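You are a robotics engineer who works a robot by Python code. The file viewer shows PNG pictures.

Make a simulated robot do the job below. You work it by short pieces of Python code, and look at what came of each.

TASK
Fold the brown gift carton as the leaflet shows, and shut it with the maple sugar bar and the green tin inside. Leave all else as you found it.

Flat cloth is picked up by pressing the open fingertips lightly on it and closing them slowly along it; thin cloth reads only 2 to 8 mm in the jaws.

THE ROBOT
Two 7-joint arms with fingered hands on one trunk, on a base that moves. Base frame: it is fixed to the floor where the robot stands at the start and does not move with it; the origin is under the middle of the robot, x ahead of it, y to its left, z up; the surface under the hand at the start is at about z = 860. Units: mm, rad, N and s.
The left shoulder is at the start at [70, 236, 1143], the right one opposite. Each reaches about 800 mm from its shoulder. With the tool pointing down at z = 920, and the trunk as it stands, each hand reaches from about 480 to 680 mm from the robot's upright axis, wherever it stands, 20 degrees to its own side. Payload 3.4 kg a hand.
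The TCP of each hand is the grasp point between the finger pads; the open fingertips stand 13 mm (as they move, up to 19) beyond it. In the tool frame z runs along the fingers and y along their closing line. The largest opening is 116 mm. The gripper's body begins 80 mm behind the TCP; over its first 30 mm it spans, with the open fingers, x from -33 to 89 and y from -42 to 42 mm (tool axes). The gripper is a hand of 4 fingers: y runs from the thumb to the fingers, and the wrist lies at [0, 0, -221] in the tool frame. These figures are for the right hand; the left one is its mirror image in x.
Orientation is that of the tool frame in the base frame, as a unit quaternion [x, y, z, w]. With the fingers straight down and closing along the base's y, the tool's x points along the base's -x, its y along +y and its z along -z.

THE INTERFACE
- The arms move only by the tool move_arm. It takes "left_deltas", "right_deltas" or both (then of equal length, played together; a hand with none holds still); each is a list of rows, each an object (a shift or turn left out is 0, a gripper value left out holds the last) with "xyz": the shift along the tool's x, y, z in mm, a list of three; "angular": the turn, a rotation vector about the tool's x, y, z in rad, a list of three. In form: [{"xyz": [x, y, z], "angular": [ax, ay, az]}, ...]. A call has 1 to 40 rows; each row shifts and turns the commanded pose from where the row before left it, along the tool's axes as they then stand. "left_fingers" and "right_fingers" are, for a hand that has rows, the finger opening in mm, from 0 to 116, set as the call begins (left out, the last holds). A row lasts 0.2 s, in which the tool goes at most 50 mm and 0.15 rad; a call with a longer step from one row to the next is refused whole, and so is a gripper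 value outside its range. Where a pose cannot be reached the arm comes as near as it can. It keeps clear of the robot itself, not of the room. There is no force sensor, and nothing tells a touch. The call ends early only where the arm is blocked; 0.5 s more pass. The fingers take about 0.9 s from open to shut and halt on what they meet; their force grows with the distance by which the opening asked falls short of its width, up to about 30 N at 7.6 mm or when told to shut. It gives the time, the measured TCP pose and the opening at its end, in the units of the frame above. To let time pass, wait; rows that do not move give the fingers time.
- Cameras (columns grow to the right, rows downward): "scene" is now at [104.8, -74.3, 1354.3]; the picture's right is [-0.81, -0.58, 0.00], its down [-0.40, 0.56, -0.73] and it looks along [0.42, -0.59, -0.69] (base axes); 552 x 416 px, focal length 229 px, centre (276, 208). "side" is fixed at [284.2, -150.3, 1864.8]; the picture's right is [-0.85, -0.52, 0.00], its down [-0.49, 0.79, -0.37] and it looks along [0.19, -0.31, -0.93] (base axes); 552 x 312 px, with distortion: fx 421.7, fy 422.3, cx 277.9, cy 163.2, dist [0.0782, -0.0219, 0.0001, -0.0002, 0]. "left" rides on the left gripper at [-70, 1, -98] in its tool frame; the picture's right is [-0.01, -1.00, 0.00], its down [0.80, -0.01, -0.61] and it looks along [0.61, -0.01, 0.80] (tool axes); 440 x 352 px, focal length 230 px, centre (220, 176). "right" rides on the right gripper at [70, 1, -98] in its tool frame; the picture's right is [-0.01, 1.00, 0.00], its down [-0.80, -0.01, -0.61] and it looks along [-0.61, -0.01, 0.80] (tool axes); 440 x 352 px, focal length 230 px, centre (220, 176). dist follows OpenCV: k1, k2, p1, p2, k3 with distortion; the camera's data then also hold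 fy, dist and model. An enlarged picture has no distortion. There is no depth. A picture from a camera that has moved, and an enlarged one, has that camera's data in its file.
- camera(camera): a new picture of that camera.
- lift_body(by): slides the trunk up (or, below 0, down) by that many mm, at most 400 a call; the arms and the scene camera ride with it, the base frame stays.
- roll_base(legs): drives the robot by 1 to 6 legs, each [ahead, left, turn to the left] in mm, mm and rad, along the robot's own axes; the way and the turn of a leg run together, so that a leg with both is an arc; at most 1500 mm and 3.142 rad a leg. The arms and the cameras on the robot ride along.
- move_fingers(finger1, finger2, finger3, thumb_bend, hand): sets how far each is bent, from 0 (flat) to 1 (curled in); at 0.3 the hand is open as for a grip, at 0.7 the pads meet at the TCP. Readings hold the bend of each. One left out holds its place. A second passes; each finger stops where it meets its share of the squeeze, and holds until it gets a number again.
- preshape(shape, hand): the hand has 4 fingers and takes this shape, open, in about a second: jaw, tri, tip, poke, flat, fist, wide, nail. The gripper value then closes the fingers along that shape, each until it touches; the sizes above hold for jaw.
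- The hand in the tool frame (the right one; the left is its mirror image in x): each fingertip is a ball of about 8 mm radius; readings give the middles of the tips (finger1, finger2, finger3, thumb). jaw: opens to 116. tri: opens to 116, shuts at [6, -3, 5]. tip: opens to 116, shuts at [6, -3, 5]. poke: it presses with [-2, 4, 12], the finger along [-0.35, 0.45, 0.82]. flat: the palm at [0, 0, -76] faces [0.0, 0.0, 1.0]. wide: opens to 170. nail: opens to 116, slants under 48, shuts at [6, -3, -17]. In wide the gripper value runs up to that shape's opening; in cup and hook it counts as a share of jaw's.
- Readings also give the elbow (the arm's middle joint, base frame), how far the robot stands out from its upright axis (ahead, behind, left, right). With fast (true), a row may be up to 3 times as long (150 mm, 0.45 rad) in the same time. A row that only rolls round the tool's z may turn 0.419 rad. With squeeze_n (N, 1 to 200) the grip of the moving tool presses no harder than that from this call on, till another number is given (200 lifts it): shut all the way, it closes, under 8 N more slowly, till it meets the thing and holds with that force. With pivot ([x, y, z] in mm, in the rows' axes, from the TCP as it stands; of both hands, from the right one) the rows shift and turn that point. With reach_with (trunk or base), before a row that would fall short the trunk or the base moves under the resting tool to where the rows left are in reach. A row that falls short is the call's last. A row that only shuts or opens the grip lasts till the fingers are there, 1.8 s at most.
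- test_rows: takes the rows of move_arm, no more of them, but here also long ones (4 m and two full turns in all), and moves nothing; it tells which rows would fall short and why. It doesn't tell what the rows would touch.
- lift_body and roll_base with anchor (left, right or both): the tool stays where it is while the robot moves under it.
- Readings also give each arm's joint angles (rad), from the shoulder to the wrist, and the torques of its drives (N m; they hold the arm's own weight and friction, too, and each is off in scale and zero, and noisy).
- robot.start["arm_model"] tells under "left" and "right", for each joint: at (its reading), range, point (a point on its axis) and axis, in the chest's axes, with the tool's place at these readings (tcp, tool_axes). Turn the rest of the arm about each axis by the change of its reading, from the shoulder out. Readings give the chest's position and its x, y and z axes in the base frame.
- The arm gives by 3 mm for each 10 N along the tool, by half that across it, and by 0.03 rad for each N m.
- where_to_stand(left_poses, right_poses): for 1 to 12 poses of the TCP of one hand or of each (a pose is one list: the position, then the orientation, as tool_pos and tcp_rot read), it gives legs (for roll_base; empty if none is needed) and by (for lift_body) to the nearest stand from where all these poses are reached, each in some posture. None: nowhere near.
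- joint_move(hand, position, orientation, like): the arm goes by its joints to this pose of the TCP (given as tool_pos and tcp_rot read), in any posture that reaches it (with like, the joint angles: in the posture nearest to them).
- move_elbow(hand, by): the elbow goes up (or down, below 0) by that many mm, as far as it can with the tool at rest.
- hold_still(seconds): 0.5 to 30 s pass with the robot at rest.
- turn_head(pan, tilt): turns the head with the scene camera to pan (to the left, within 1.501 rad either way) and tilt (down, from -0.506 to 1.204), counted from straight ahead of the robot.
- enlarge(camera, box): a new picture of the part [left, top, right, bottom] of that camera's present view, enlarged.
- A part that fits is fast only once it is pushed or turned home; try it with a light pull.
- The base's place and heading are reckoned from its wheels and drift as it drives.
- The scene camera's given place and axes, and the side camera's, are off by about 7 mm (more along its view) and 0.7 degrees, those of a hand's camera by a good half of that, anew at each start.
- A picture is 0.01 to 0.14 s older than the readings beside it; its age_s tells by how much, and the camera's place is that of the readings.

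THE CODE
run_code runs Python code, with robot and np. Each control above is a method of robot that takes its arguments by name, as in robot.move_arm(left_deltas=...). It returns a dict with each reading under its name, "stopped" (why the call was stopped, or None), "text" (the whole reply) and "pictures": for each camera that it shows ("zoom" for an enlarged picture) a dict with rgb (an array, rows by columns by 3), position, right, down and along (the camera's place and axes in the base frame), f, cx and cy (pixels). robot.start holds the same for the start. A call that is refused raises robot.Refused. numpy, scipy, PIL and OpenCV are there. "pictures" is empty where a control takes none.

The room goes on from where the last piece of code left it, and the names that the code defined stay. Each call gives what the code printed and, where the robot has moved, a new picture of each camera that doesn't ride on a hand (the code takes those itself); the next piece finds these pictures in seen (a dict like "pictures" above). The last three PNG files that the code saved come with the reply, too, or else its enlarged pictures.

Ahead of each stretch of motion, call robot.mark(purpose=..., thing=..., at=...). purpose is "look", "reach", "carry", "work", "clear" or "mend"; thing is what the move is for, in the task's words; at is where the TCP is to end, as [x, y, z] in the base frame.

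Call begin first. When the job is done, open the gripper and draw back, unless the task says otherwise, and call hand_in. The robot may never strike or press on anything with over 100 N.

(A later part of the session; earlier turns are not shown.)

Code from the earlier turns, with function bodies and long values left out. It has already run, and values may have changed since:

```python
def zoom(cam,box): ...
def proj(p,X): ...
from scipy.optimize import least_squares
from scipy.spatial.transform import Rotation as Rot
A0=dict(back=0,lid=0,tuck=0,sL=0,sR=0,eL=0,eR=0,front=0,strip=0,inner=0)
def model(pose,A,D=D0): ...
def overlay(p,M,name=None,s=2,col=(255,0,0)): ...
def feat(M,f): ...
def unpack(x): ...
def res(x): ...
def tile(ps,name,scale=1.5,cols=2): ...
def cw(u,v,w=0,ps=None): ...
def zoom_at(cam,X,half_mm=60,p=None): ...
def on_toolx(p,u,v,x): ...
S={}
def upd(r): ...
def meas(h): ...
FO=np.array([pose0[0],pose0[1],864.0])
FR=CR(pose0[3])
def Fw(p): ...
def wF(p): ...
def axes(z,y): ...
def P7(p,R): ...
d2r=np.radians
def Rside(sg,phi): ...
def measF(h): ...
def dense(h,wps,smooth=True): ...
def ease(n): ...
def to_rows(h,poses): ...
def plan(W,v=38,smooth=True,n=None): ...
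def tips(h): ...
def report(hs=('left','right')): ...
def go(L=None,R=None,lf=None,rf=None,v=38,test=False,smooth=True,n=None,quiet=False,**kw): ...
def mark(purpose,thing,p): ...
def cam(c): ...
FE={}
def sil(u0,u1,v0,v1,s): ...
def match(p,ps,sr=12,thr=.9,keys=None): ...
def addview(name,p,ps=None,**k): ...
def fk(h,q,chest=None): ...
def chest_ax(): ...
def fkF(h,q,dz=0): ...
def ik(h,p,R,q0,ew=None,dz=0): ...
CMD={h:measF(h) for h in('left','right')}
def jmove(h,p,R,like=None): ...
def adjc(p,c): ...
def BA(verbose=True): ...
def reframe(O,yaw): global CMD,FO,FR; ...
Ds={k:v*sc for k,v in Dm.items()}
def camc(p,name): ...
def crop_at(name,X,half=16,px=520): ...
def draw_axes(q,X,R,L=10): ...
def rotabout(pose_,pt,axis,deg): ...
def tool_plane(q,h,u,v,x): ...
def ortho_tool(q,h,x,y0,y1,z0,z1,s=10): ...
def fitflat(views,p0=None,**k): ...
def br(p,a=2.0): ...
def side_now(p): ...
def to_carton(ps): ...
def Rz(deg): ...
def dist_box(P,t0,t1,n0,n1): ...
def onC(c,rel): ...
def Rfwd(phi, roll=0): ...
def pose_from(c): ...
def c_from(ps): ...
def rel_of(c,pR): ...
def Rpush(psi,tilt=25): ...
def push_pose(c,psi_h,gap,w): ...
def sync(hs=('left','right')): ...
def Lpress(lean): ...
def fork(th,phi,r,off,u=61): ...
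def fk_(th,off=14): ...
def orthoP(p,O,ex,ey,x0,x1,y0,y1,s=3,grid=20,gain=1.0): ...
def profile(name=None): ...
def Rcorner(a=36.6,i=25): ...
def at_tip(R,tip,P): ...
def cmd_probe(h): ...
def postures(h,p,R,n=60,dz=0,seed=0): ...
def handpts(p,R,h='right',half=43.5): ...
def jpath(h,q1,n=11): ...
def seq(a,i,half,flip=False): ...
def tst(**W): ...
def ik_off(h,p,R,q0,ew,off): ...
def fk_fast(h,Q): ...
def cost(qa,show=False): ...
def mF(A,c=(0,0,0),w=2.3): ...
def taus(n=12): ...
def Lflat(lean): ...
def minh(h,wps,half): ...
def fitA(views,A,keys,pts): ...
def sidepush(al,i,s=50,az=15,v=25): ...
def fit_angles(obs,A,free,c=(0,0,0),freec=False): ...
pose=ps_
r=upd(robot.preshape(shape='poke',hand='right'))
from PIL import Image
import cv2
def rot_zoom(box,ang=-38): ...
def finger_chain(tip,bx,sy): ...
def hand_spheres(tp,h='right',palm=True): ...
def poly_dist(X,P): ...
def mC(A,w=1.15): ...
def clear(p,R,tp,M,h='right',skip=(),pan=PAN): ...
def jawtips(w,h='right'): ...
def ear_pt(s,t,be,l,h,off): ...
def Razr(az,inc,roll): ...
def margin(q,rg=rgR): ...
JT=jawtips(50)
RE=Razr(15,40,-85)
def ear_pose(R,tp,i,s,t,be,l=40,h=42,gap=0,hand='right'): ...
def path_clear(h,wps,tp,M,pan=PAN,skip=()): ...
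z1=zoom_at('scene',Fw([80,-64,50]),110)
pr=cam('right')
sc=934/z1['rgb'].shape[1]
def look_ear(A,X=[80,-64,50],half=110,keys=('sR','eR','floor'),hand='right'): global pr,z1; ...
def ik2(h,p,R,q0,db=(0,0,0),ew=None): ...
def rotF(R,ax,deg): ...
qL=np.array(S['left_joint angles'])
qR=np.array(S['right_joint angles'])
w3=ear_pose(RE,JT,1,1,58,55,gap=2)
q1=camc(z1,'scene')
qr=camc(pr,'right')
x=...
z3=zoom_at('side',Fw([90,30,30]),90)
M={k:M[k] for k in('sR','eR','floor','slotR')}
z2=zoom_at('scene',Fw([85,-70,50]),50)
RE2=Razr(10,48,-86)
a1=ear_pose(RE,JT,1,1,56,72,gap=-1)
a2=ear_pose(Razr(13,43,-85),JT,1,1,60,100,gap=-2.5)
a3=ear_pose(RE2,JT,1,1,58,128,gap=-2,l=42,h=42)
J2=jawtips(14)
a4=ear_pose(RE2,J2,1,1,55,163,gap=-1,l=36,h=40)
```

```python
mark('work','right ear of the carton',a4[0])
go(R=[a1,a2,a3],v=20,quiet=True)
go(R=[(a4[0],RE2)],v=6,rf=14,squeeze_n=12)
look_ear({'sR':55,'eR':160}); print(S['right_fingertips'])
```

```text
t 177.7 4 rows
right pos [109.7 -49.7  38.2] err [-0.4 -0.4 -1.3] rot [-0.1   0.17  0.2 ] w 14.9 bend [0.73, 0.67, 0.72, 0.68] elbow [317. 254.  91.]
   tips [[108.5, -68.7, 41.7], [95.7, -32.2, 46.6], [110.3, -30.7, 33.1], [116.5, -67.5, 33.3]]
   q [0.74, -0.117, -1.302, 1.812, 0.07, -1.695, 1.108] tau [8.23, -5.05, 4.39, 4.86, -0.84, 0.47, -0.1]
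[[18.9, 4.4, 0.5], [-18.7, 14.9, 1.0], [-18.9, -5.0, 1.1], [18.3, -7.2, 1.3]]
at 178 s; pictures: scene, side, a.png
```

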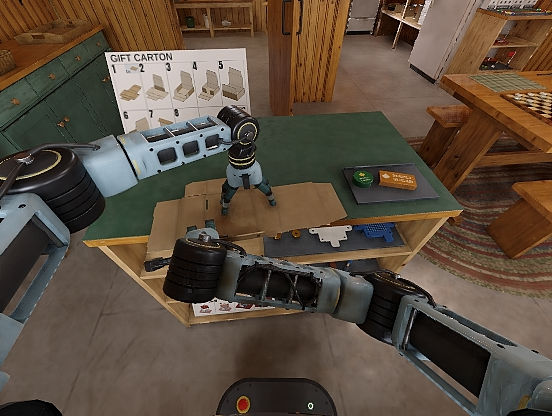

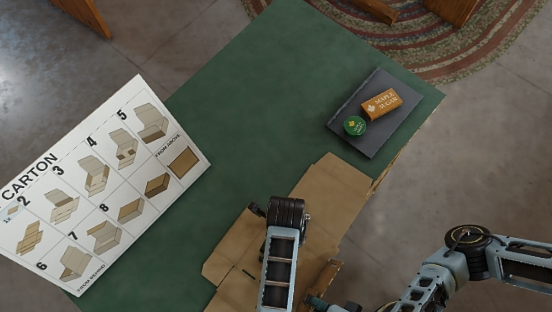

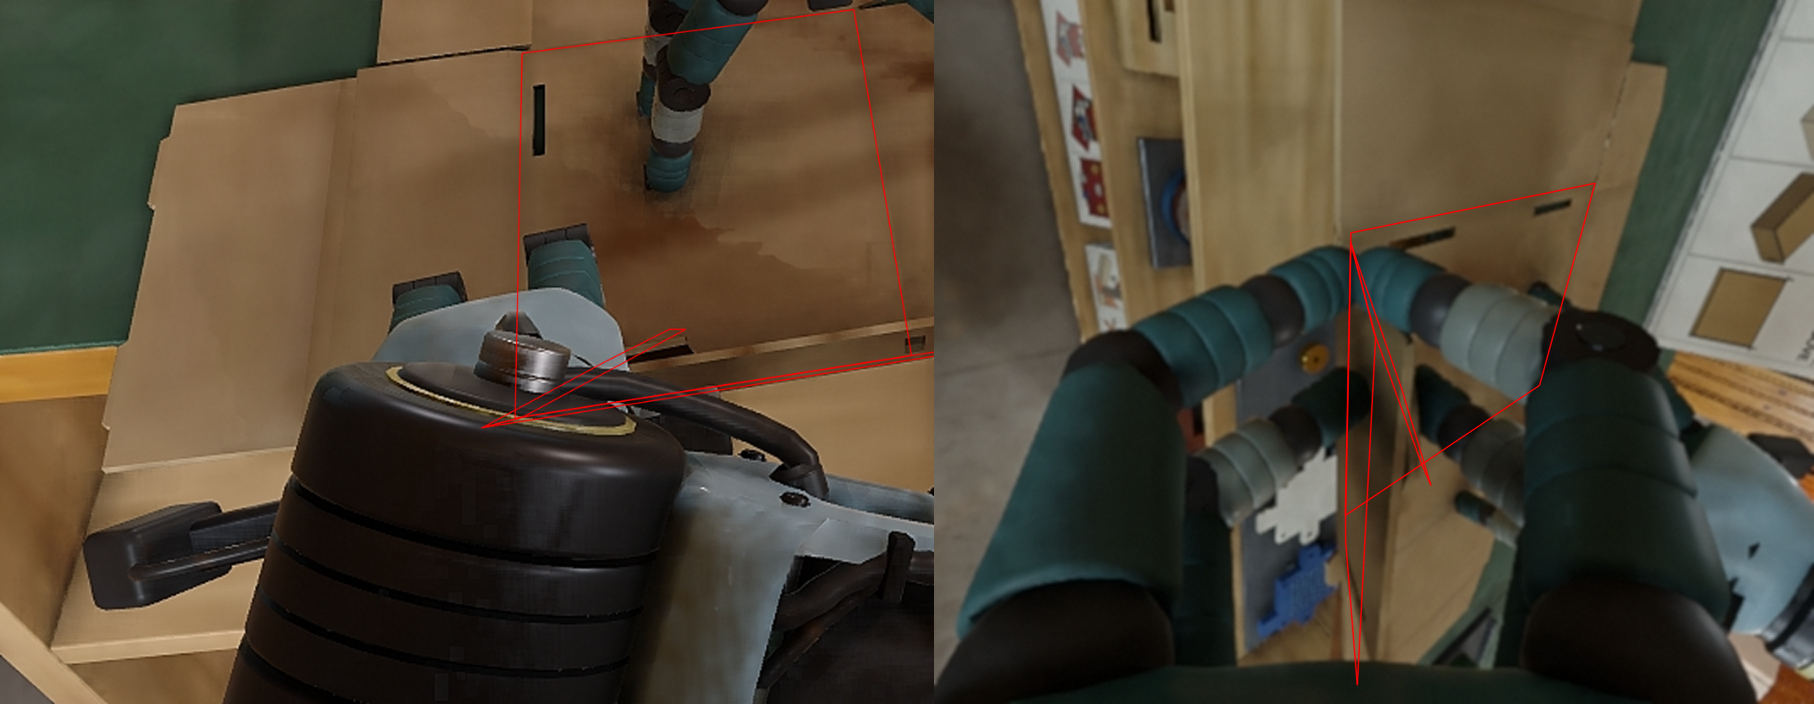

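```python
zz=zoom('right',[150,120,320,330]); z2=zoom_at('scene',Fw([100,-15,45]),35)
tile([z2,br(zz,1.8)],'a.png',1.6,2)
q1=camc(z1,'scene')
x=fit_angles([(q1,('eR',2),np.array([690,343])/sc),(q1,('sR',2),np.array([934,322])/sc)],{'sR':60,'eR':170},['sR','eR'])
```

```text
{'sR': np.float64(64.4), 'eR': np.float64(173.6)} [] res [-2.3  0.5  7.4 -1.4]
at 178 s; pictures: a.png
```

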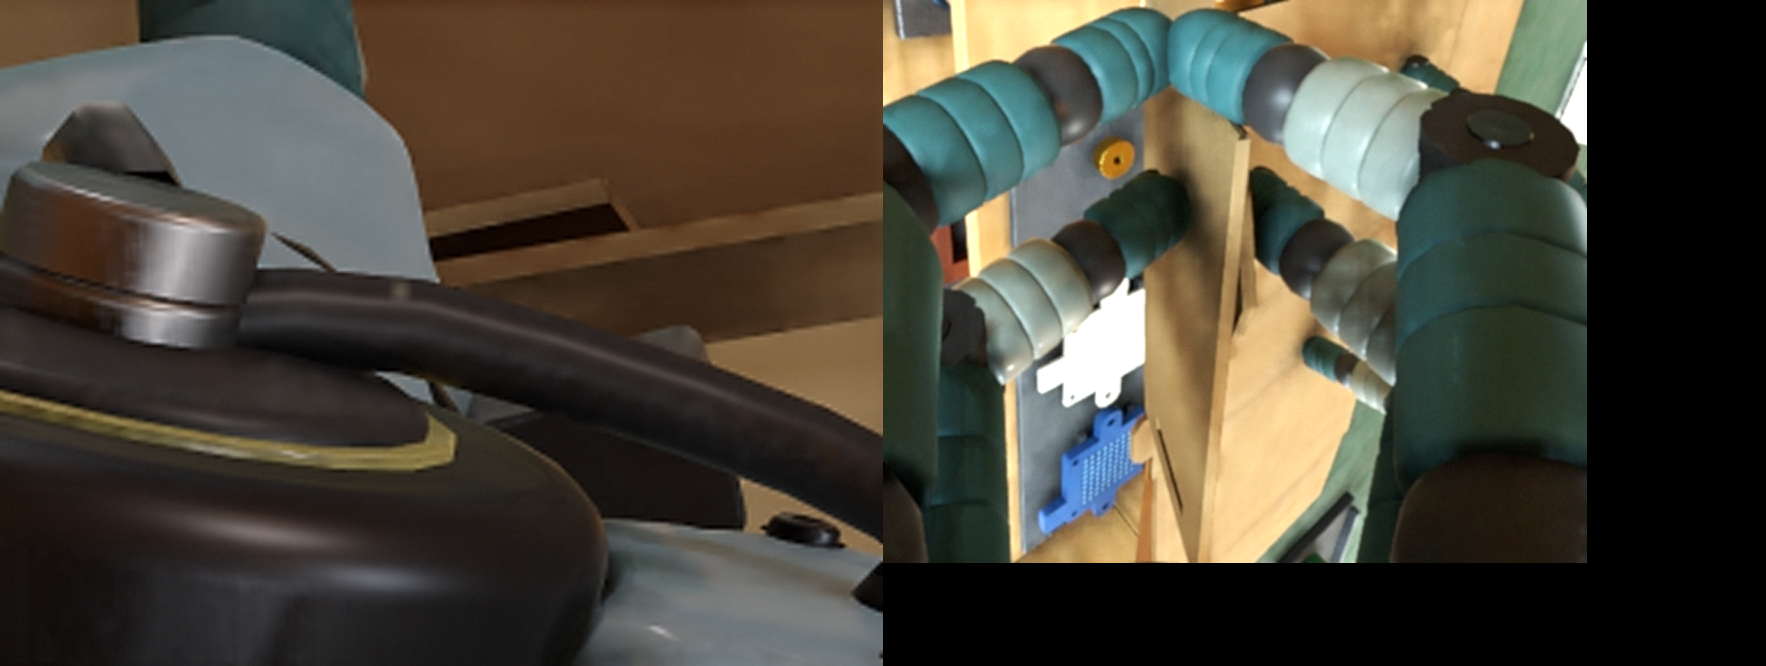

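```python
b1=ear_pose(RE2,JT,1,1,56,125,gap=0,l=42,h=42); b2=ear_pose(Razr(13,45,-85),JT,1,1,55,92,gap=6)
wps=[b1,b2,(b2[0]+[35,-4,35],Razr(14,45,-70)),(np.array([185,-25,108.]),Razr(12,49,-35))]
print(path_clear('right',wps,JT,mC({'sR':54,'eR':92}),pan=['sR','eR','floor'])); print(tst(R=wps))
mark('clear','right ear of the carton',wps[-1][0])
go(R=[(a4[0]+[0,-2,0],RE2)],n=3,rf=50,squeeze_n=200,quiet=True)
go(R=wps,v=26)
look_ear({'sR':54,'eR':92})
```

```text
[('eR', 7.4, '2d0.0'), ('eR', 2.5, '2d0.4'), ('eR', 6.4, '2d0.3'), ('eR', 17.9, '2d0.0'), ('eR', 29.4, '2d0.0'), ('eR', 42.1, '2d0.0'), ('sR', 51.4, '2d0.0'), ('sR', 58.5, '2d0.0'), ('sR', 61.2, '2d0.0'), ('sR', 61.9, '2d0.0')]
every row is in reach
t 182.5 12 rows
right pos [184.4 -25.1 107.6] err [-0.6 -0.1 -0.4] rot [-0.12  0.08  0.06] w 50.1 bend [0.53, 0.53, 0.53, 0.53] elbow [300. 262. 115.]
   tips [[152.0, -15.8, 126.5], [171.5, 10.9, 107.5], [209.7, -36.0, 81.6], [192.6, -61.6, 101.5]]
   q [0.862, -0.098, -1.307, 2.143, 0.243, -2.012, 2.105] tau [7.01, -3.99, 4.46, 2.58, -0.43, 0.22, -0.08]
at 183 s; pictures: scene, side, a.png
```

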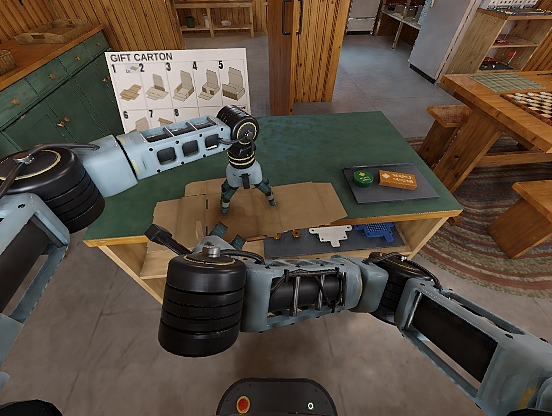

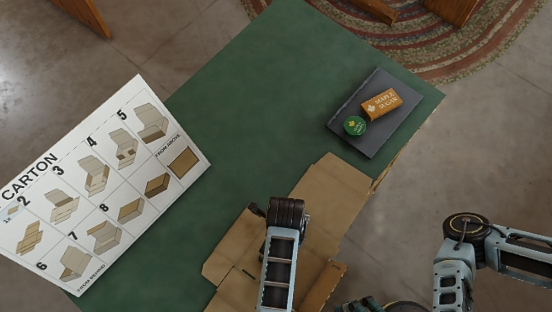

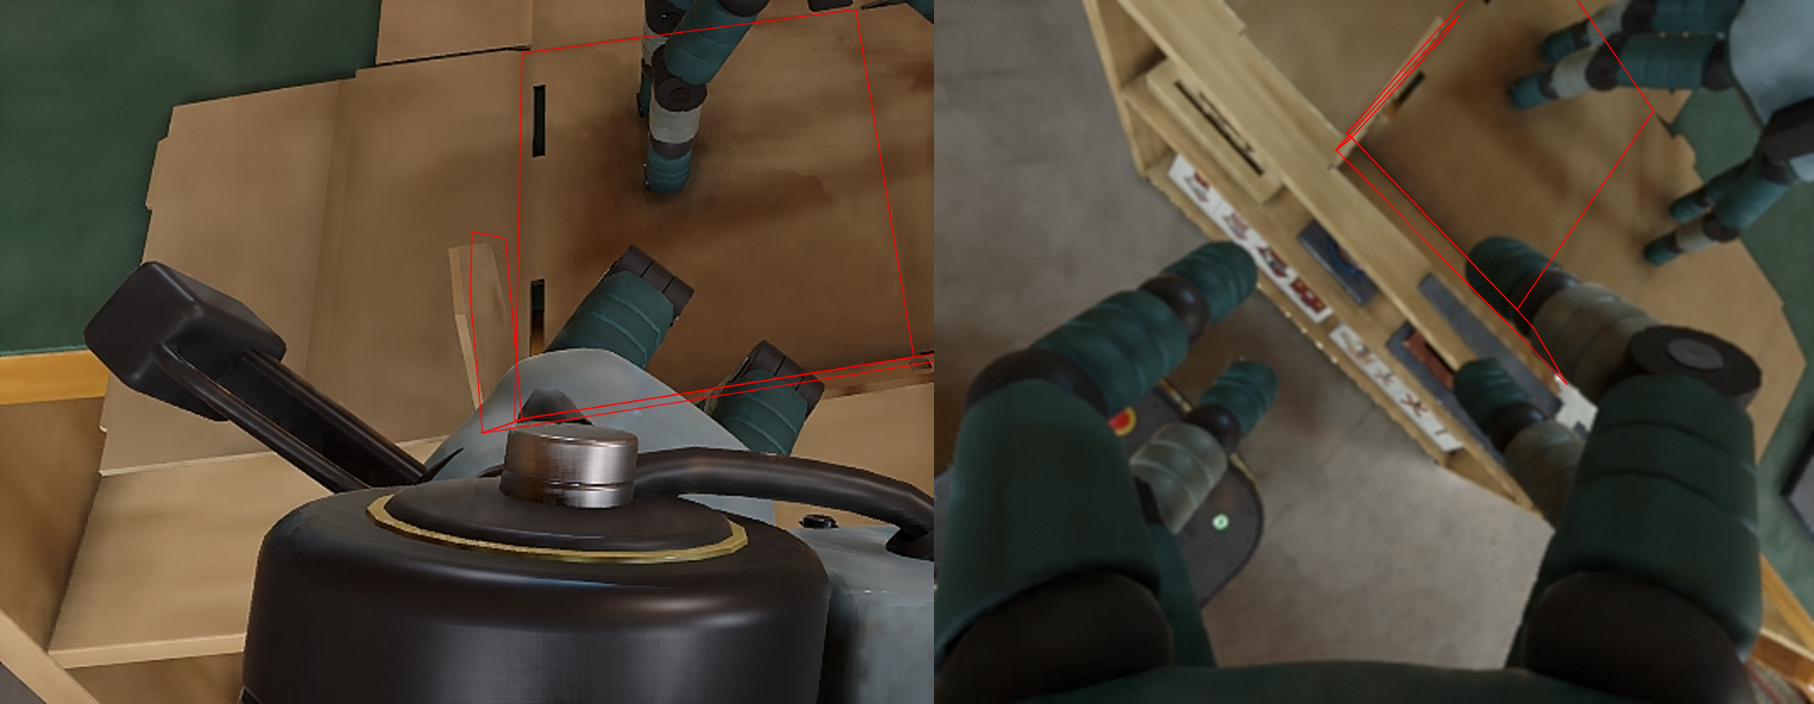

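```python
q1=camc(z1,'scene'); qr=camc(pr,'right')
x=fit_angles([(q1,('eR',2),np.array([460,248])/sc),(q1,('eR',1),np.array([490,245])/sc),(q1,('eR',3),np.array([465,316])/sc),(qr,('eR',4),np.array([1343-934,162])/2)],{'sR':55,'eR':90},['sR','eR'])
pL,RL0=CMD['left']
RH=rotF(Lpress(12),[0,1,0],-28)
wl=[(pL+[0,-2,14],RL0),(pL+[0,-10,34],RL0),(pL+[0,-24,58],RL0),(np.array([-15,5,105.]),rotF(RL0,[0,0,1],35)),(np.array([-5,-25,125.]),RH)]
print(np.round(Rot.from_matrix(RH@RL0.T).as_rotvec()*57.3))
wr=[(np.array([172,50,108.]),Rcorner(10,42))]
print(tst(L=wl,R=wr))
print(path_clear('left',wl,jawtips(116,'left'),mC({'sR':54,'eR':88,'back':42}),pan=['back','lid','tuck','eR']))
print(ik('left',*wl[-1],qL+[0,0,0,0,0,0,1.5])); print(ik('right',*wr[-1],np.array(S['right_joint angles'])))
print(clear(wr[0][0]-[140,0,0],wr[0][1],jawtips(116),mC({'sR':54,'eR':88,'back':45})))
print(S['stands out'], S['robot x, y, heading'])
```

```text
{'sR': np.float64(50.3), 'eR': np.float64(88.5)} [] res [-0.5 -1.1  0.6 -1.6 -1.  -1.2 -5.6 -1.8]
[-12. -31.  88.]
every row is in reach
[('back', -9.3, '3d0.6'), ('back', -5.1, '3d0.0'), ('back', 23.8, '3d0.0'), ('lid', 36.8, '3d0.0'), ('eR', 41.4, '2d0.0'), ('eR', 38.6, '2d0.0'), ('eR', 37.1, '2d0.0'), ('eR', 39.5, '2d0.0'), ('eR', 43.9, '1d0.0'), ('eR', 43.1, '1d0.0'), ('eR', 44.9, '1d0.0'), ('eR', 48.5, '1d0.0'), ('eR', 53.4, '1d0.0'), ('eR', 58.9, '1d0.0'), ('eR', 62.6, '1d0.0'), ('eR', 64.4, '1d0.0')]
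(array([ 1.553,  0.451, -1.399,  0.918, -1.193,  1.918,  0.824]), np.float64(0.0004496309596584283), array([ 150.001, -232.078,  282.786]))
(array([ 0.631,  0.14 , -1.188,  2.391, -0.003, -1.943,  2.492]), np.float64(0.00031641382729395397), array([348.945, 318.216,  68.549]))
{'floor': (80.2, '3d0.0'), 'back': (35.2, '2d0.0'), 'lid': (18.9, '2d0.0'), 'tuck': (78.0, '2d1.0'), 'front': (95.0, '3d0.0'), 'strip': (138.8, '3d0.0'), 'inner': (143.4, '3d0.0'), 'sL': (144.5, '2d0.0'), 'sR': (67.0, '3d0.7'), 'eL': (163.5, 'Td0.0'), 'eR': (46.8, '3d0.0')}
[652.0, 263.0, 365.0, 293.0] [-178.6, -267.2, -0.28]
at 183 s; pictures: scene, side
```

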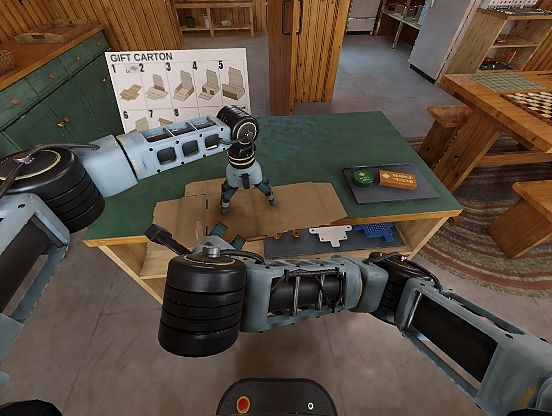

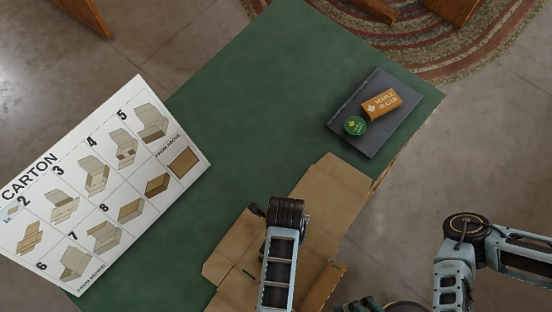

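```python
mark('reach','left side wall of the carton',wl[-1][0])
go(L=wl,R=wr,rf=116,v=30)
ps=cam('scene'); pd=cam('side')
z1=zoom_at('scene',Fw([0,20,20]),230)
M=mF({'sR':52,'eR':88,'back':42})
Image.fromarray(overlay(camc(z1,'scene'),M,s=3)).save('a.png')
```

```text
t 188.2 23 rows
left pos [ -6.  -24.8 126.6] err [-1.   0.2  1.6] rot [ 0.54 -0.08  0.39] w 115.8 bend [0.3, 0.3, 0.3, 0.26] elbow [ 152. -239.  292.]
   tips [[56.5, -42.2, 149.2], [52.4, -5.8, 156.8], [-63.7, -5.4, 94.5], [-59.6, -42.8, 87.3]]
   q [1.585, 0.48, -1.464, 0.951, -1.127, 1.885, 0.827] tau [11.34, -0.57, 7.93, -0.52, 0.45, 0.22, 0.0]
right pos [171.9  49.6 106.8] err [-0.1 -0.4 -1.2] rot [0.26 0.13 0.1 ] w 115.6 bend [0.3, 0.3, 0.3, 0.28] elbow [348. 319.  69.]
   tips [[144.2, 111.1, 118.2], [169.7, 116.3, 89.5], [192.2, -13.3, 89.0], [168.1, -18.1, 116.8]]
   q [0.635, 0.136, -1.204, 2.389, -0.014, -1.95, 2.496] tau [6.12, -2.99, 3.02, 3.06, -0.56, 0.34, -0.07]
at 188 s; pictures: scene, side, a.png
```

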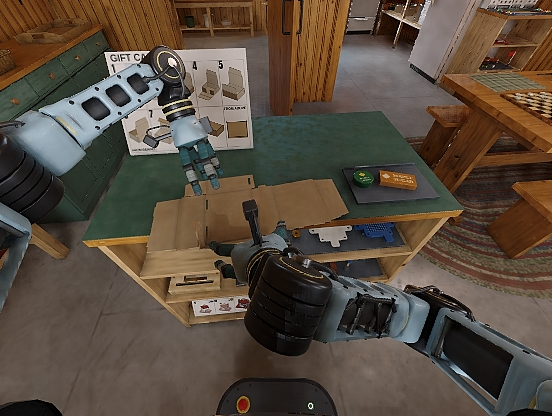

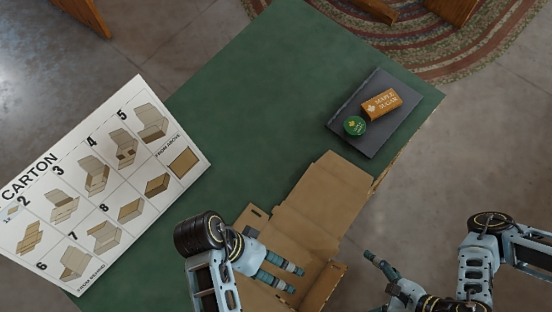

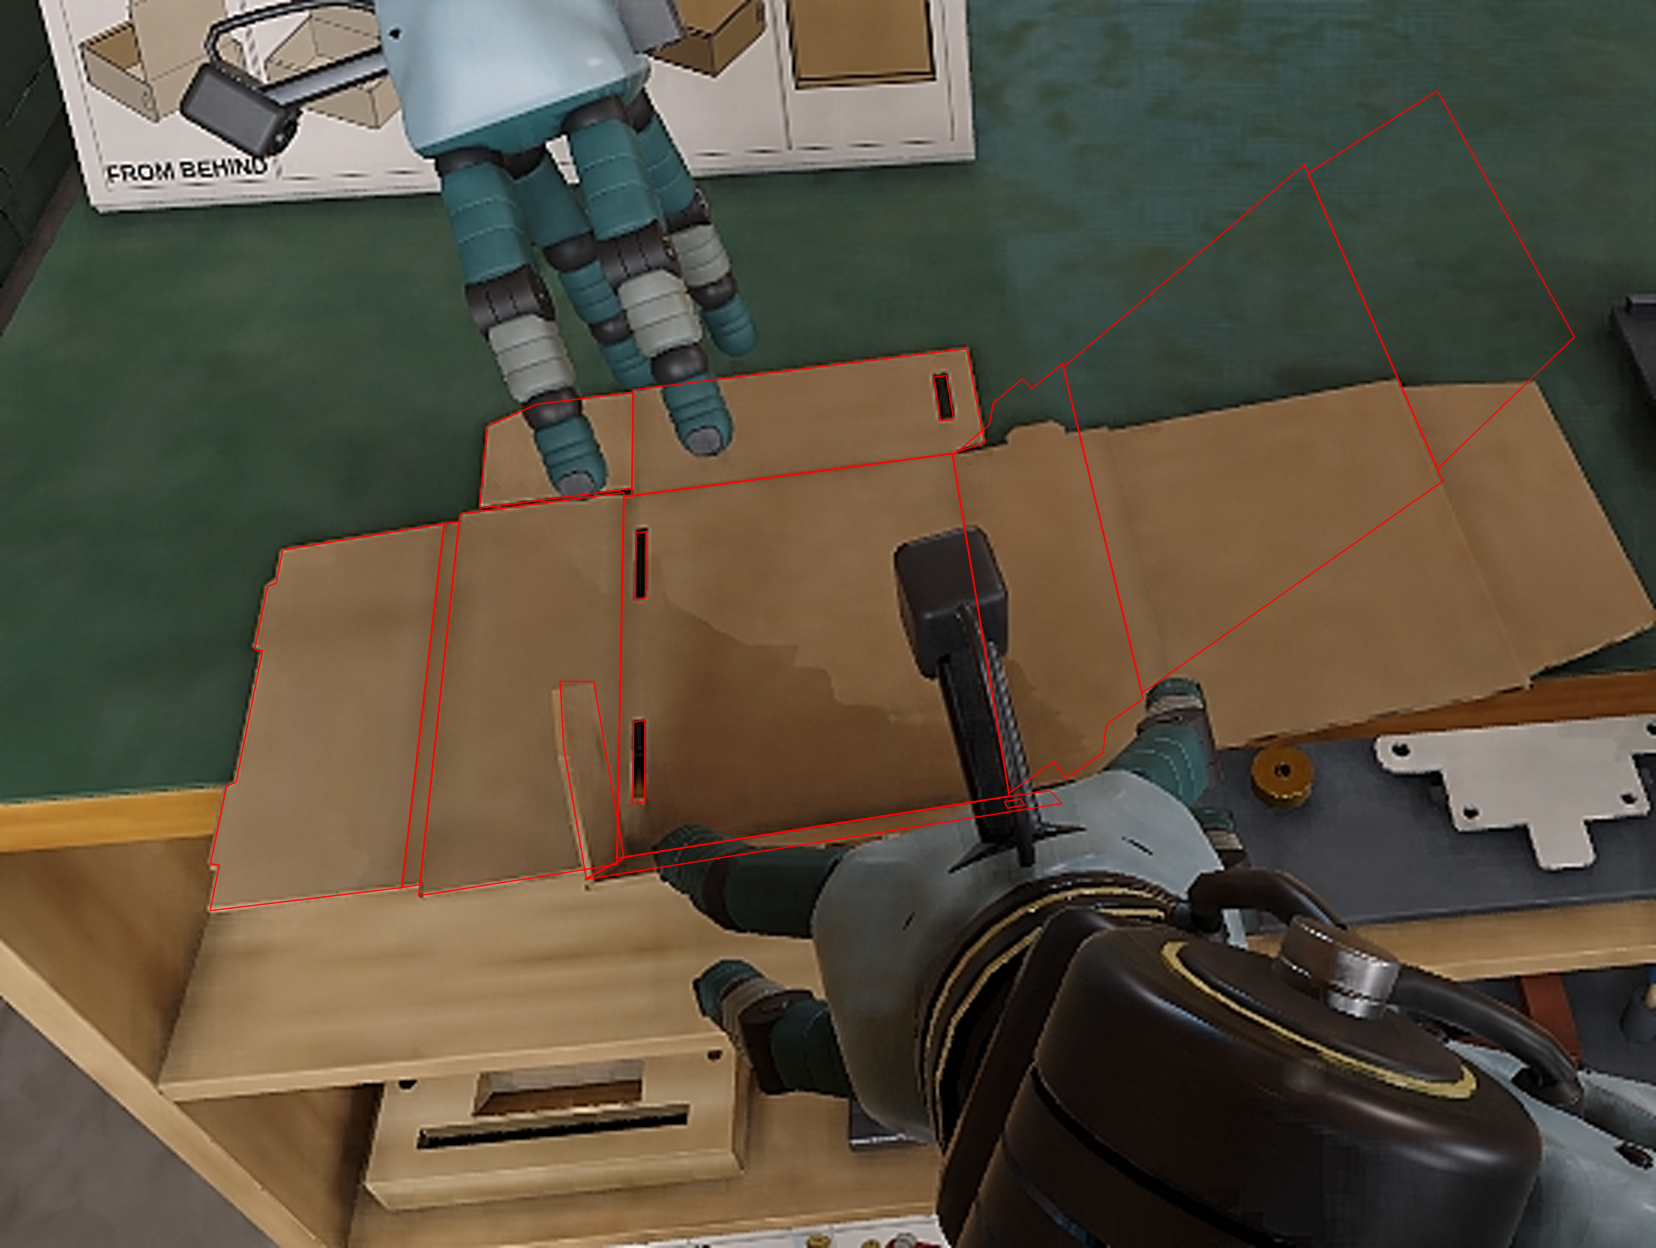

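```python
keysF=['fsL','fsR','slotL',('sL',2),('eL',1),('eL',2),('inner',1),('inner',10)]
zs=zoom_at('scene',Fw([-40,-40,0]),170); zd=zoom_at('side',Fw([-60,20,0]),130)
p_before=fitflat([(zs,'scene')],keys=keysF)
mark('reach','left side wall of the carton',wl[-1][0]+[-140,0,0])
r=upd(robot.roll_base(legs=[[137,27,0]])); print(r['text'][:300]); sync(); report()
zs=zoom_at('scene',Fw([-40,-40,0]),170)
p_after=fitflat([(zs,'scene')],keys=keysF)
Image.fromarray(overlay(camc(zs,'scene'),mF({'sR':52,'eR':88,'back':6}),s=3)).save('a.png')
```

```text
Traceback (most recent call last):
  File "code109", line 3, in <module>
    p_before=fitflat([(zs,'scene')],keys=keysF)
  File "code28", line 17, in fitflat
    ms=[(camc(p,n),match(camc(p,n),p0,**k)) for n,p in views]
         ~~~~^^^^^
  File "code21", line 2, in camc
    def camc(p,name): return adjc(p,CC[name])
                                    ~~^^^^^^
TypeError: unhashable type: 'dict'
at 188 s; pictures: 549_zoom.png, 551_zoom.png
```

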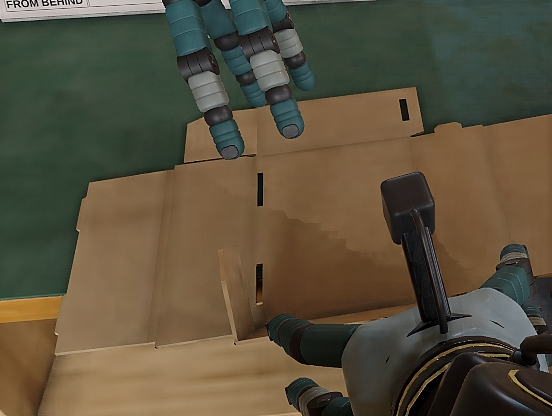

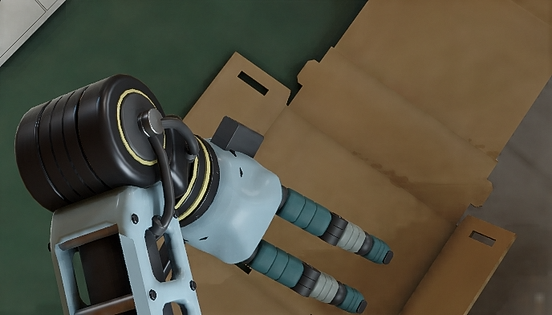

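```python
p_before=fitflat([('scene',zs)],keys=keysF)
mark('reach','left side wall of the carton',wl[-1][0]+[-140,0,0])
cm0={h:(p.copy(),R.copy()) for h,(p,R) in CMD.items()}; b0=np.array(S['robot x, y, heading'])
r=upd(robot.roll_base(legs=[[137,27,0]])); print(r['text'][:300]); print(b0,S['robot x, y, heading']); sync(['left','right']); report()
zs=zoom_at('scene',Fw([-40,-40,0]),170)
p_after=fitflat([('scene',zs)],keys=keysF)
Image.fromarray(overlay(camc(zs,'scene'),mF({'sR':52,'eR':88,'back':6}),s=3)).save('a.png')
```

```text
n 6 med 34.29 at [ 7.8 -8.9  2.3] yaw 7.02
t: 190.0
left_tool_pos: [502.9, -265.1, 985.4]
left_tcp_rot: [-0.673, 0.691, 0.106, -0.242]
left_width: 115.8
left_shape: jaw
left_bend: [0.3, 0.3, 0.3, 0.26]
left_fingertips: [[-19.1, 65.7, 5.4], [18.3, 65.7, 5.0], [18.8, -66.0, 5.4], [-19.5, -65.8, 5.3]]
left_joint angles: [1.585, 0.475, -1.464, 0
[-178.6  -267.2    -0.28] [-42.4, -275.2, -0.276]
left pos [-145.3  -24.6  125.8] err [0. 0. 0.] rot [0. 0. 0.] w 115.8 bend [0.3, 0.3, 0.3, 0.26] elbow [  14. -235.  291.]
   tips [[-82.9, -42.1, 148.5], [-86.9, -5.7, 156.0], [-202.9, -5.1, 93.6], [-198.8, -42.5, 86.5]]
   q [1.585, 0.475, -1.464, 0.944, -1.129, 1.885, 0.826] tau [11.4, 0.33, 8.28, -0.35, 0.5, 0.18, 0.05]
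right pos [ 31.9  50.2 106.3] err [0. 0. 0.] rot [0. 0. 0.] w 115.6 bend [0.3, 0.3, 0.3, 0.28] elbow [209. 319.  66.]
   tips [[4.3, 111.8, 117.5], [29.9, 116.9, 89.0], [52.1, -12.7, 88.6], [28.0, -17.4, 116.3]]
   q [0.634, 0.134, -1.199, 2.391, -0.009, -1.95, 2.496] tau [6.52, -2.93, 2.79, 3.44, -0.56, 0.37, -0.03]
n 4 med 12.63 at [117.4  16.9   2.3] yaw -14.12
at 190 s; pictures: scene, side, a.png
```

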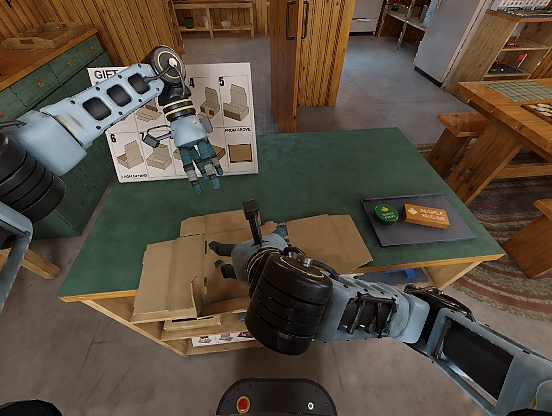

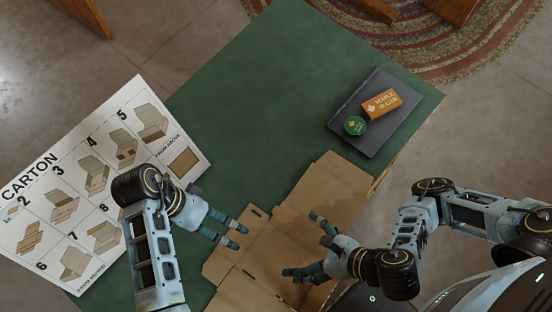

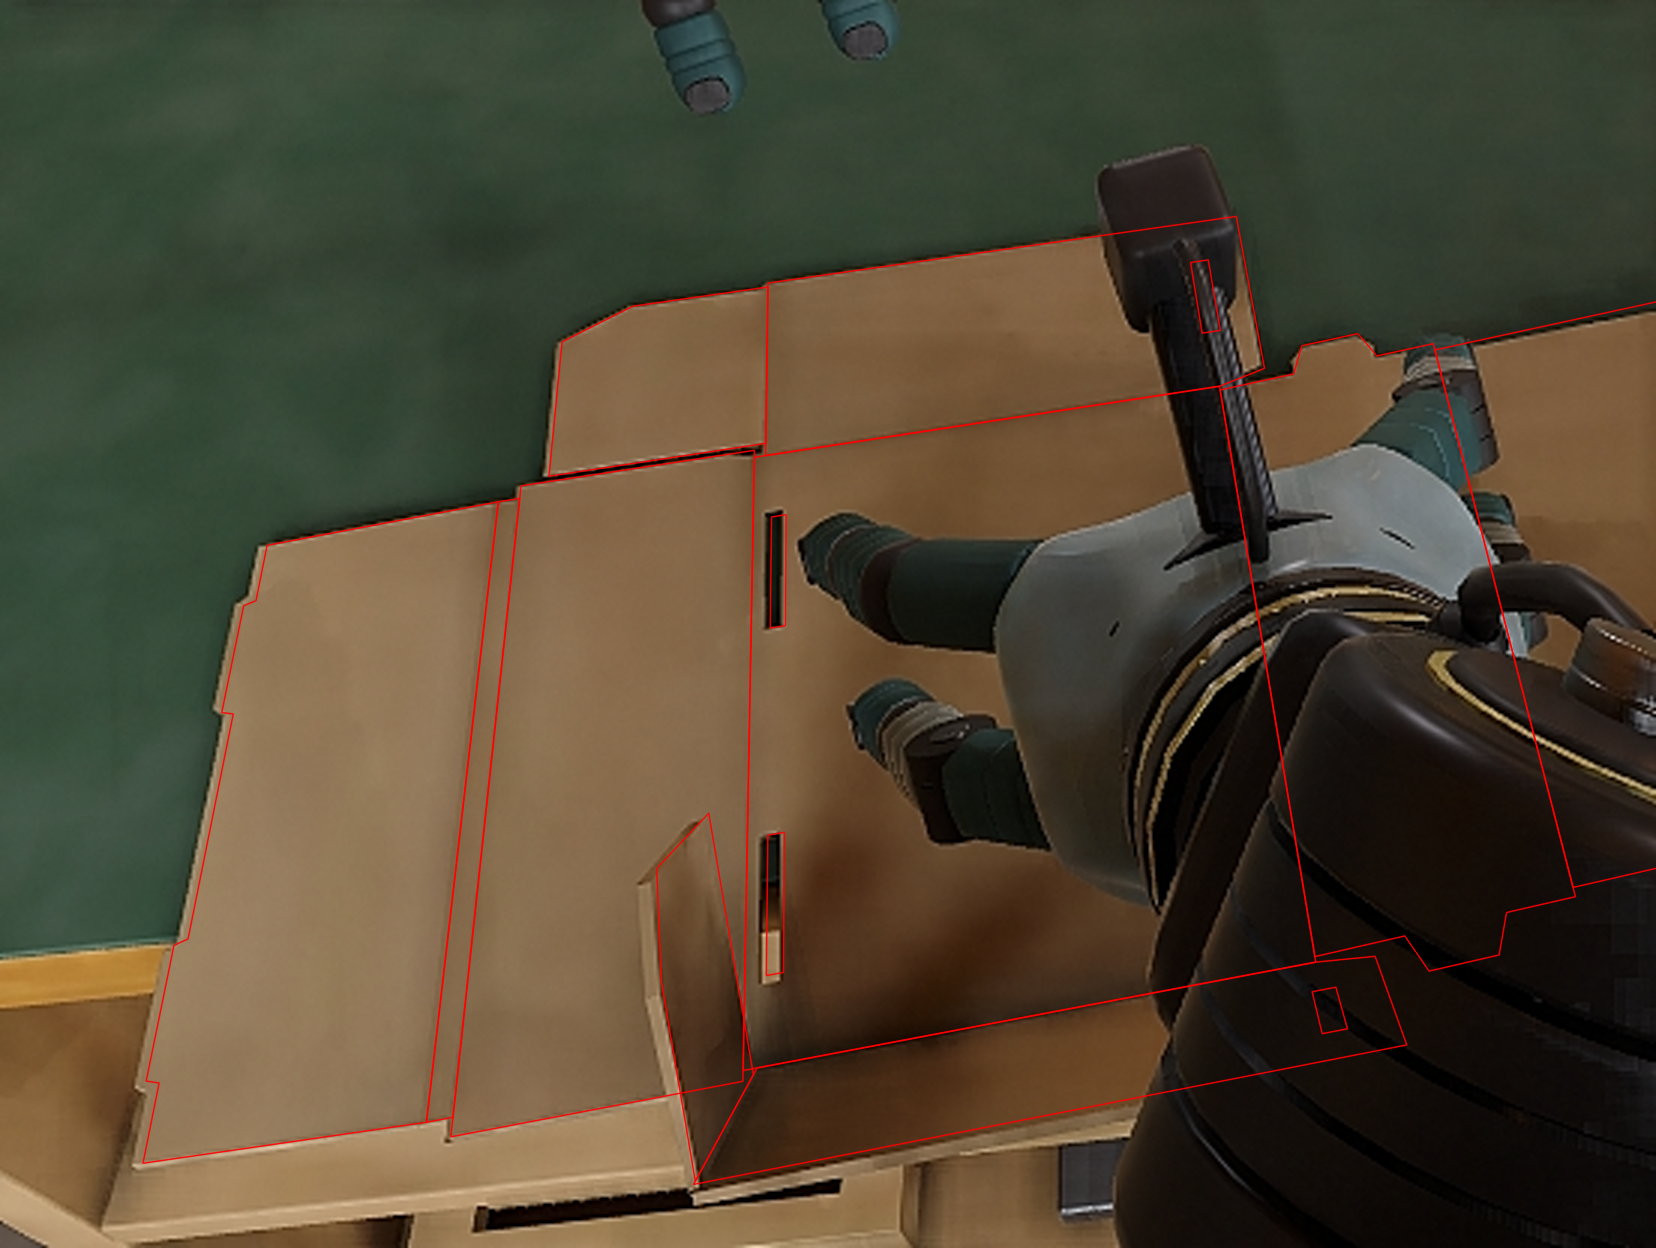

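```python
Mx=model([0,0,0,np.pi/2],A0,Ds)
for f in keysF: print(f, np.round(FE[f],2), feat(Mx,f).round(2))
FS={f:feat(Mx,f) for f in FE}
def fitflat(views,p0=None,**k):
    p0=pose if p0 is None else p0
    ms=[(camc(p,n),match(camc(p,n),p0,**k)) for n,p in views]
    def rs(x):
        return np.concatenate([(proj(q,cw(*FS[f],[x[0],x[1],p0[2],x[2]]))-uv)*np.linalg.norm(p0[:3]-q['position'])/q['f'] for q,m in ms for f,uv in m.items()])
    s=least_squares(rs,[p0[0],p0[1],p0[3]],loss='cauchy',f_scale=.7,x_scale=[1,1,.005]); ps=np.array([s.x[0],s.x[1],p0[2],s.x[2]])
    print('n',len(s.fun)//2,'med',np.median(abs(s.fun)).round(2),'at',wF(ps[:3]).round(1),'yaw',np.degrees(ps[3]-np.arctan2(FR[1,1],FR[0,1])).round(2)); return ps
pl=cam('left'); pr=cam('right')
p_after=fitflat([('scene',zs)],keys=keysF); fitflat([('left',pl)],keys=keysF); fitflat([('right',pr)],keys=keysF)
```

```text
fsL [-47.25 -59.1    0.  ] [-47.25 -59.82   0.  ]
fsR [ 47.25 -59.1    0.  ] [ 47.25 -59.82   0.  ]
slotL [-119.32   65.94    0.  ] [-120.79   67.07    0.  ]
('sL', 2) [-148.25   79.4     0.  ] [-150.81   80.77    0.  ]
('eL', 1) [ -89.04 -121.7     0.  ] [ -90.58 -123.8     0.  ]
('eL', 2) [-136.72 -121.7     0.  ] [-139.25 -123.8     0.  ]
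('inner', 1) [ -80.26 -194.9     0.  ] [ -81.65 -198.26    0.  ]
('inner', 10) [  80.26 -194.9     0.  ] [  81.65 -198.26    0.  ]
n 4 med 0.2 at [-0.6 -1.   2.3] yaw 0.25
n 3 med 0.42 at [0.4 0.8 2.3] yaw -0.13
n 6 med 0.3 at [-0.6 -2.8  2.3] yaw 0.36
at 190 s; pictures: none, as the robot has not moved
```

```python
pose=fitflat([('scene',zs),('left',pl),('right',pr)],keys=keysF); reframe([pose[0],pose[1],FO[2]],pose[3])
_hs0=hand_spheres
def hand_spheres(tp,h='right',palm=True):
    P,r,lab=_hs0(tp,h,palm); sx=1 if h=='right' else -1
    return np.vstack([P,[[-sx*46,0,-122],[-sx*46,0,-135]]]),np.r_[r,13,13],lab+['block','block']
def hh(L,tl,R,tr):
    A,ra,la=hand_spheres(tl,'left'); B,rb,lb=hand_spheres(tr,'right'); A=L[0]+A@L[1].T; B=R[0]+B@R[1].T
    d=np.linalg.norm(A[:,None]-B[None],axis=-1)-ra[:,None]-rb[None]; i,j=np.unravel_index(d.argmin(),d.shape); return round(float(d.min()),1),la[i],lb[j]
def lowest(p,R,tp,h):
    X,r,lab=hand_spheres(tp,h); w=(p+X@R.T)[:,2]-r; return round(float(w.min()),1),lab[w.argmin()]
def tiltM(M,deg):
    a=np.array([.084,1,0]); a/=np.linalg.norm(a); Q=Rot.from_rotvec(a*d2r(deg)).as_matrix(); o=np.array([48.5,0,0])
    return {k:(P-o)@Q.T+o for k,P in M.items()}
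J116=jawtips(116); A_now={'sR':51,'eR':88,'back':6}
RT=rotF(Rcorner(6,52),[1,0,0],2.0)
rt=at_tip(RT,J116[2],[71,-40,6.3]); print(rt[0],(rt[0]+np.array(J116)@RT.T).round(1))
print(clear(*rt,J116,tiltM(mC(A_now),8.5),pan=['floor','back','sR','eR']))
RH=rotF(Lpress(3),[0,1,0],-28); JL=jawtips(60,'left'); farL=np.array([0,-38,5.])
l0=at_tip(RH,farL,[-176,26,13]); l1=at_tip(RH,farL,[-134,26,12.5])
for l in(l0,l1): print(l[0].round(1),clear(*l,JL,tiltM(mC(A_now),8.5),'left',pan=['sL','floor']),lowest(*l,JL,'left'),ik('left',*l,np.array(S['left_joint angles']))[:2])
wr=[(rt[0]+[-12,6,45],Rcorner(7,49)),(rt[0]+[0,0,14],RT),rt]; wl=[(l0[0]+[-3,-10,45],RH),l0]
print(tst(L=wl,R=wr)); print(path_clear('right',wr,J116,mC(A_now))); print(tiltM(mC(A_now),8.5)['sL'].round(0))
```

```text
n 13 med 0.56 at [-0.4 -1.5  2.3] yaw 0.2
[52.272 23.81  24.175] [[ 27.4  87.3  34.2]
 [ 57.2  91.2  10.9]
 [ 71.  -40.    6.3]
 [ 41.2 -43.9  29.6]]
{'floor': (-0.3, '3d0.0'), 'back': (-2.0, '2d0.0'), 'sR': (9.6, '3d0.0'), 'eR': (15.7, 'Td0.1')}
[-144.8   25.7   35.2] {'sL': (13.8, '1d0.0'), 'floor': (26.6, '1d0.0')} (4.1, 'Td0.0') (array([ 1.483,  0.134, -1.588,  0.575, -1.255,  1.838,  0.687]), np.float64(0.0012556236297386236))
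[-102.8   25.7   34.7] {'sL': (-5.0, 'Td0.6'), 'floor': (19.5, '1d0.0')} (3.6, 'Td0.0') (array([ 1.468,  0.345, -1.567,  1.027, -1.226,  1.76 ,  0.922]), np.float64(0.00011328673510121434))
every row is in reach
[('eR', 36.6, '3d0.0'), ('eR', 21.5, '3d0.0'), ('floor', 11.3, '3d0.0'), ('floor', -4.0, '3d0.0')]
[[ -85.  -64.   20.]
 [-149.  -64.   30.]
 [-148.   81.   31.]
 [ -89.   81.   23.]
 [ -85.   67.   22.]]
at 190 s; pictures: scene, side
```

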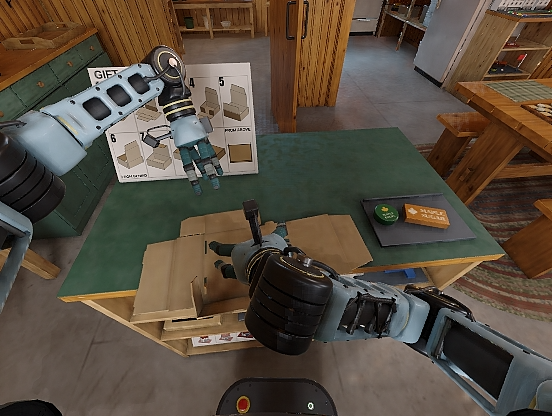

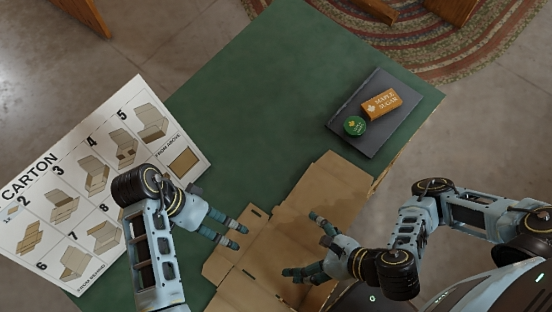

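```python
mark('reach','left side wall of the carton',[-160,26,30])
upd(robot.move_fingers(hand='left',finger1=.45,finger2=.45,finger3=.66,thumb_bend=.66)); TL=np.array(S['left_fingertips']); print(TL)
farL=(TL[2]+TL[3])/2
l0=at_tip(RH,farL,[-170,26,13]); l1=at_tip(RH,farL,[-132,26,12.5])
for l in(l0,l1): print(l[0].round(1),clear(*l,TL,tiltM(mC(A_now),8.5),'left',pan=['sL','floor']),lowest(*l,TL,'left'))
wl=[(l0[0]+[-3,-10,45],RH),l0]
t_=tst(L=wl,R=wr); print(t_)
if t_.startswith('every'):
    mark('reach','left side wall of the carton',l0[0])
    go(L=wl,R=wr[:2],v=26,quiet=True)
    mark('work','floor of the carton',rt[0])
    go(R=[rt],v=5)
    report(['left'])
    zs=zoom_at('scene',Fw([-80,0,20]),130); pl=cam('left'); zd=zoom_at('side',Fw([-60,20,0]),130)
    tile([zs,br(pl,1.3),zd],'a.png',1.6,2)
```

```text
[[-18.9  46.    5.3]
 [ 19.2  47.9   5.5]
 [ 18.8 -17.2   6. ]
 [-19.6 -13.8   5.1]]
[-158.9   26.1   25.2] {'sL': (6.3, '1d0.0'), 'floor': (27.6, '1d0.0')} (4.7, '3d0.0')
[-120.9   26.1   24.7] {'sL': (-1.6, 'Td0.6'), 'floor': (11.4, '1d0.0')} (4.2, '3d0.0')
left hand would fall short: row 4 (row 4: the arm is stretched; short by 10.0 mm and 0.0 rad; the last pose is in reach with the trunk moved by -50.0 mm; with reach_with the robot looks for a place from which the rows are in reach)
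at 191 s; pictures: scene, side
```

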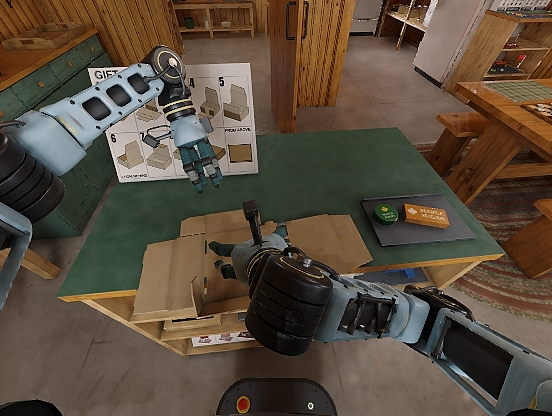

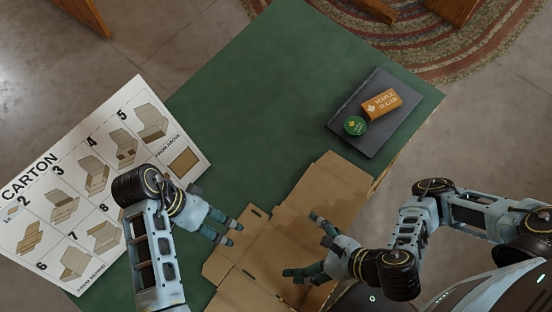

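```python
for lean,vv,uu in((3,0,-166),(7,0,-166),(7,-15,-166),(3,-20,-166),(7,10,-166)):
    RH=rotF(Lpress(lean),[0,1,0],-27); l0=at_tip(RH,farL,[uu,vv,13+lean*.25])
    wl=[(l0[0]+[0,-5,45],RH),l0]
    print(lean,vv,tst(L=wl)[:60],ik('left',*l0,np.array(S['left_joint angles']))[0].round(2),lowest(*l0,TL,'left'),clear(*l0,TL,tiltM(mC(A_now),8.5),'left',pan=['sL','eL']))
```

```text
3 0 every row is in reach [ 1.47  0.19 -1.6   0.59 -1.27  1.82  0.64] (5.5, '3d0.0') {'sL': (7.0, '1d0.0'), 'eL': (39.2, '1d0.0')}
7 0 every row is in reach [ 1.46  0.26 -1.57  0.67 -1.24  1.78  0.67] (5.8, 'Td0.0') {'sL': (7.0, '1d0.0'), 'eL': (39.2, '1d0.0')}
7 -15 every row is in reach [ 1.46  0.31 -1.57  0.73 -1.24  1.78  0.67] (5.8, 'Td0.0') {'sL': (7.2, '1d0.0'), 'eL': (25.6, '1d0.0')}
3 -20 every row is in reach [ 1.47  0.27 -1.6   0.68 -1.27  1.82  0.65] (5.5, '3d0.0') {'sL': (7.3, '1d0.0'), 'eL': (21.2, '1d0.0')}
7 10 every row is in reach [ 1.46  0.22 -1.57  0.63 -1.24  1.78  0.66] (5.8, 'Td0.0') {'sL': (6.8, '1d0.0'), 'eL': (48.7, '1d0.0')}
at 191 s; pictures: scene, side
```

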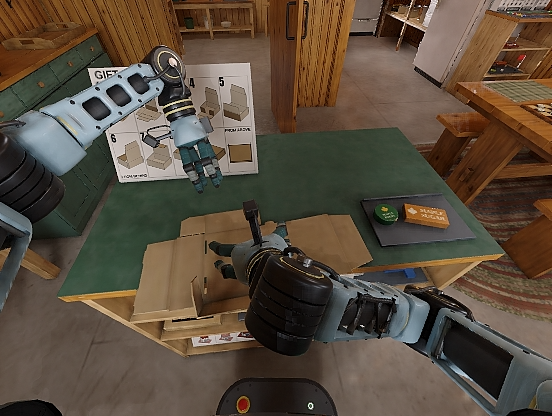

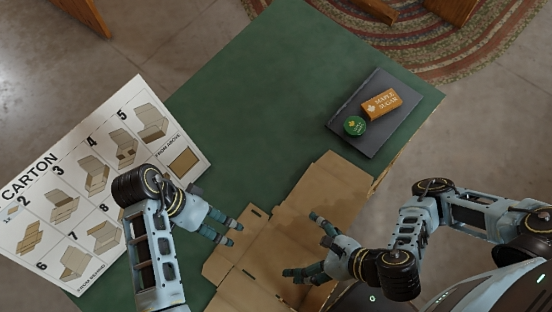

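```python
RH=rotF(Lpress(4),[0,1,0],-27); l0=at_tip(RH,farL,[-167,10,13]); wl=[(l0[0]+[0,-5,45],RH),l0]
t_=tst(L=wl,R=wr); print(t_)
if t_.startswith('every'):
    mark('reach','left side wall of the carton',l0[0])
    go(L=wl,R=wr[:2],v=26,quiet=True)
    mark('work','floor of the carton',rt[0])
    go(R=[rt],v=5)
    report(['left'])
    zs=zoom_at('scene',Fw([-80,0,20]),130); pl=cam('left'); zd=zoom_at('side',Fw([-60,20,0]),130)
    tile([zs,br(pl,1.3),zd],'a.png',1.6,2)
```

```text
every row is in reach
t 195.5 4 rows
right pos [53.7 22.2 26.9] err [ 1.4 -1.6  2.7] rot [-0.28  0.12 -0.03] w 115.6 bend [0.3, 0.3, 0.3, 0.28] elbow [232. 295.  53.]
   tips [[28.9, 85.2, 36.8], [59.2, 89.6, 13.2], [72.2, -41.2, 9.3], [43.5, -45.3, 32.4]]
   q [0.532, 0.061, -1.321, 2.19, -0.059, -1.944, 2.599] tau [5.12, -3.17, 2.41, 3.61, -0.37, 0.33, -0.03]
left pos [-154.1   10.    26.5] err [ 1.6 -0.1  1.5] rot [ 0.26  0.15 -0.07] w 43.5 bend [0.45, 0.45, 0.66, 0.67] elbow [  13. -160.  256.]
   tips [[-112.0, -8.6, 40.8], [-113.6, 28.9, 43.1], [-164.7, 29.1, 16.7], [-163.5, -9.2, 14.4]]
   q [1.47, 0.19, -1.58, 0.607, -1.271, 1.81, 0.658] tau [11.53, -0.8, 5.97, -0.9, 0.37, 0.36, 0.0]
at 195 s; pictures: scene, side, a.png
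```

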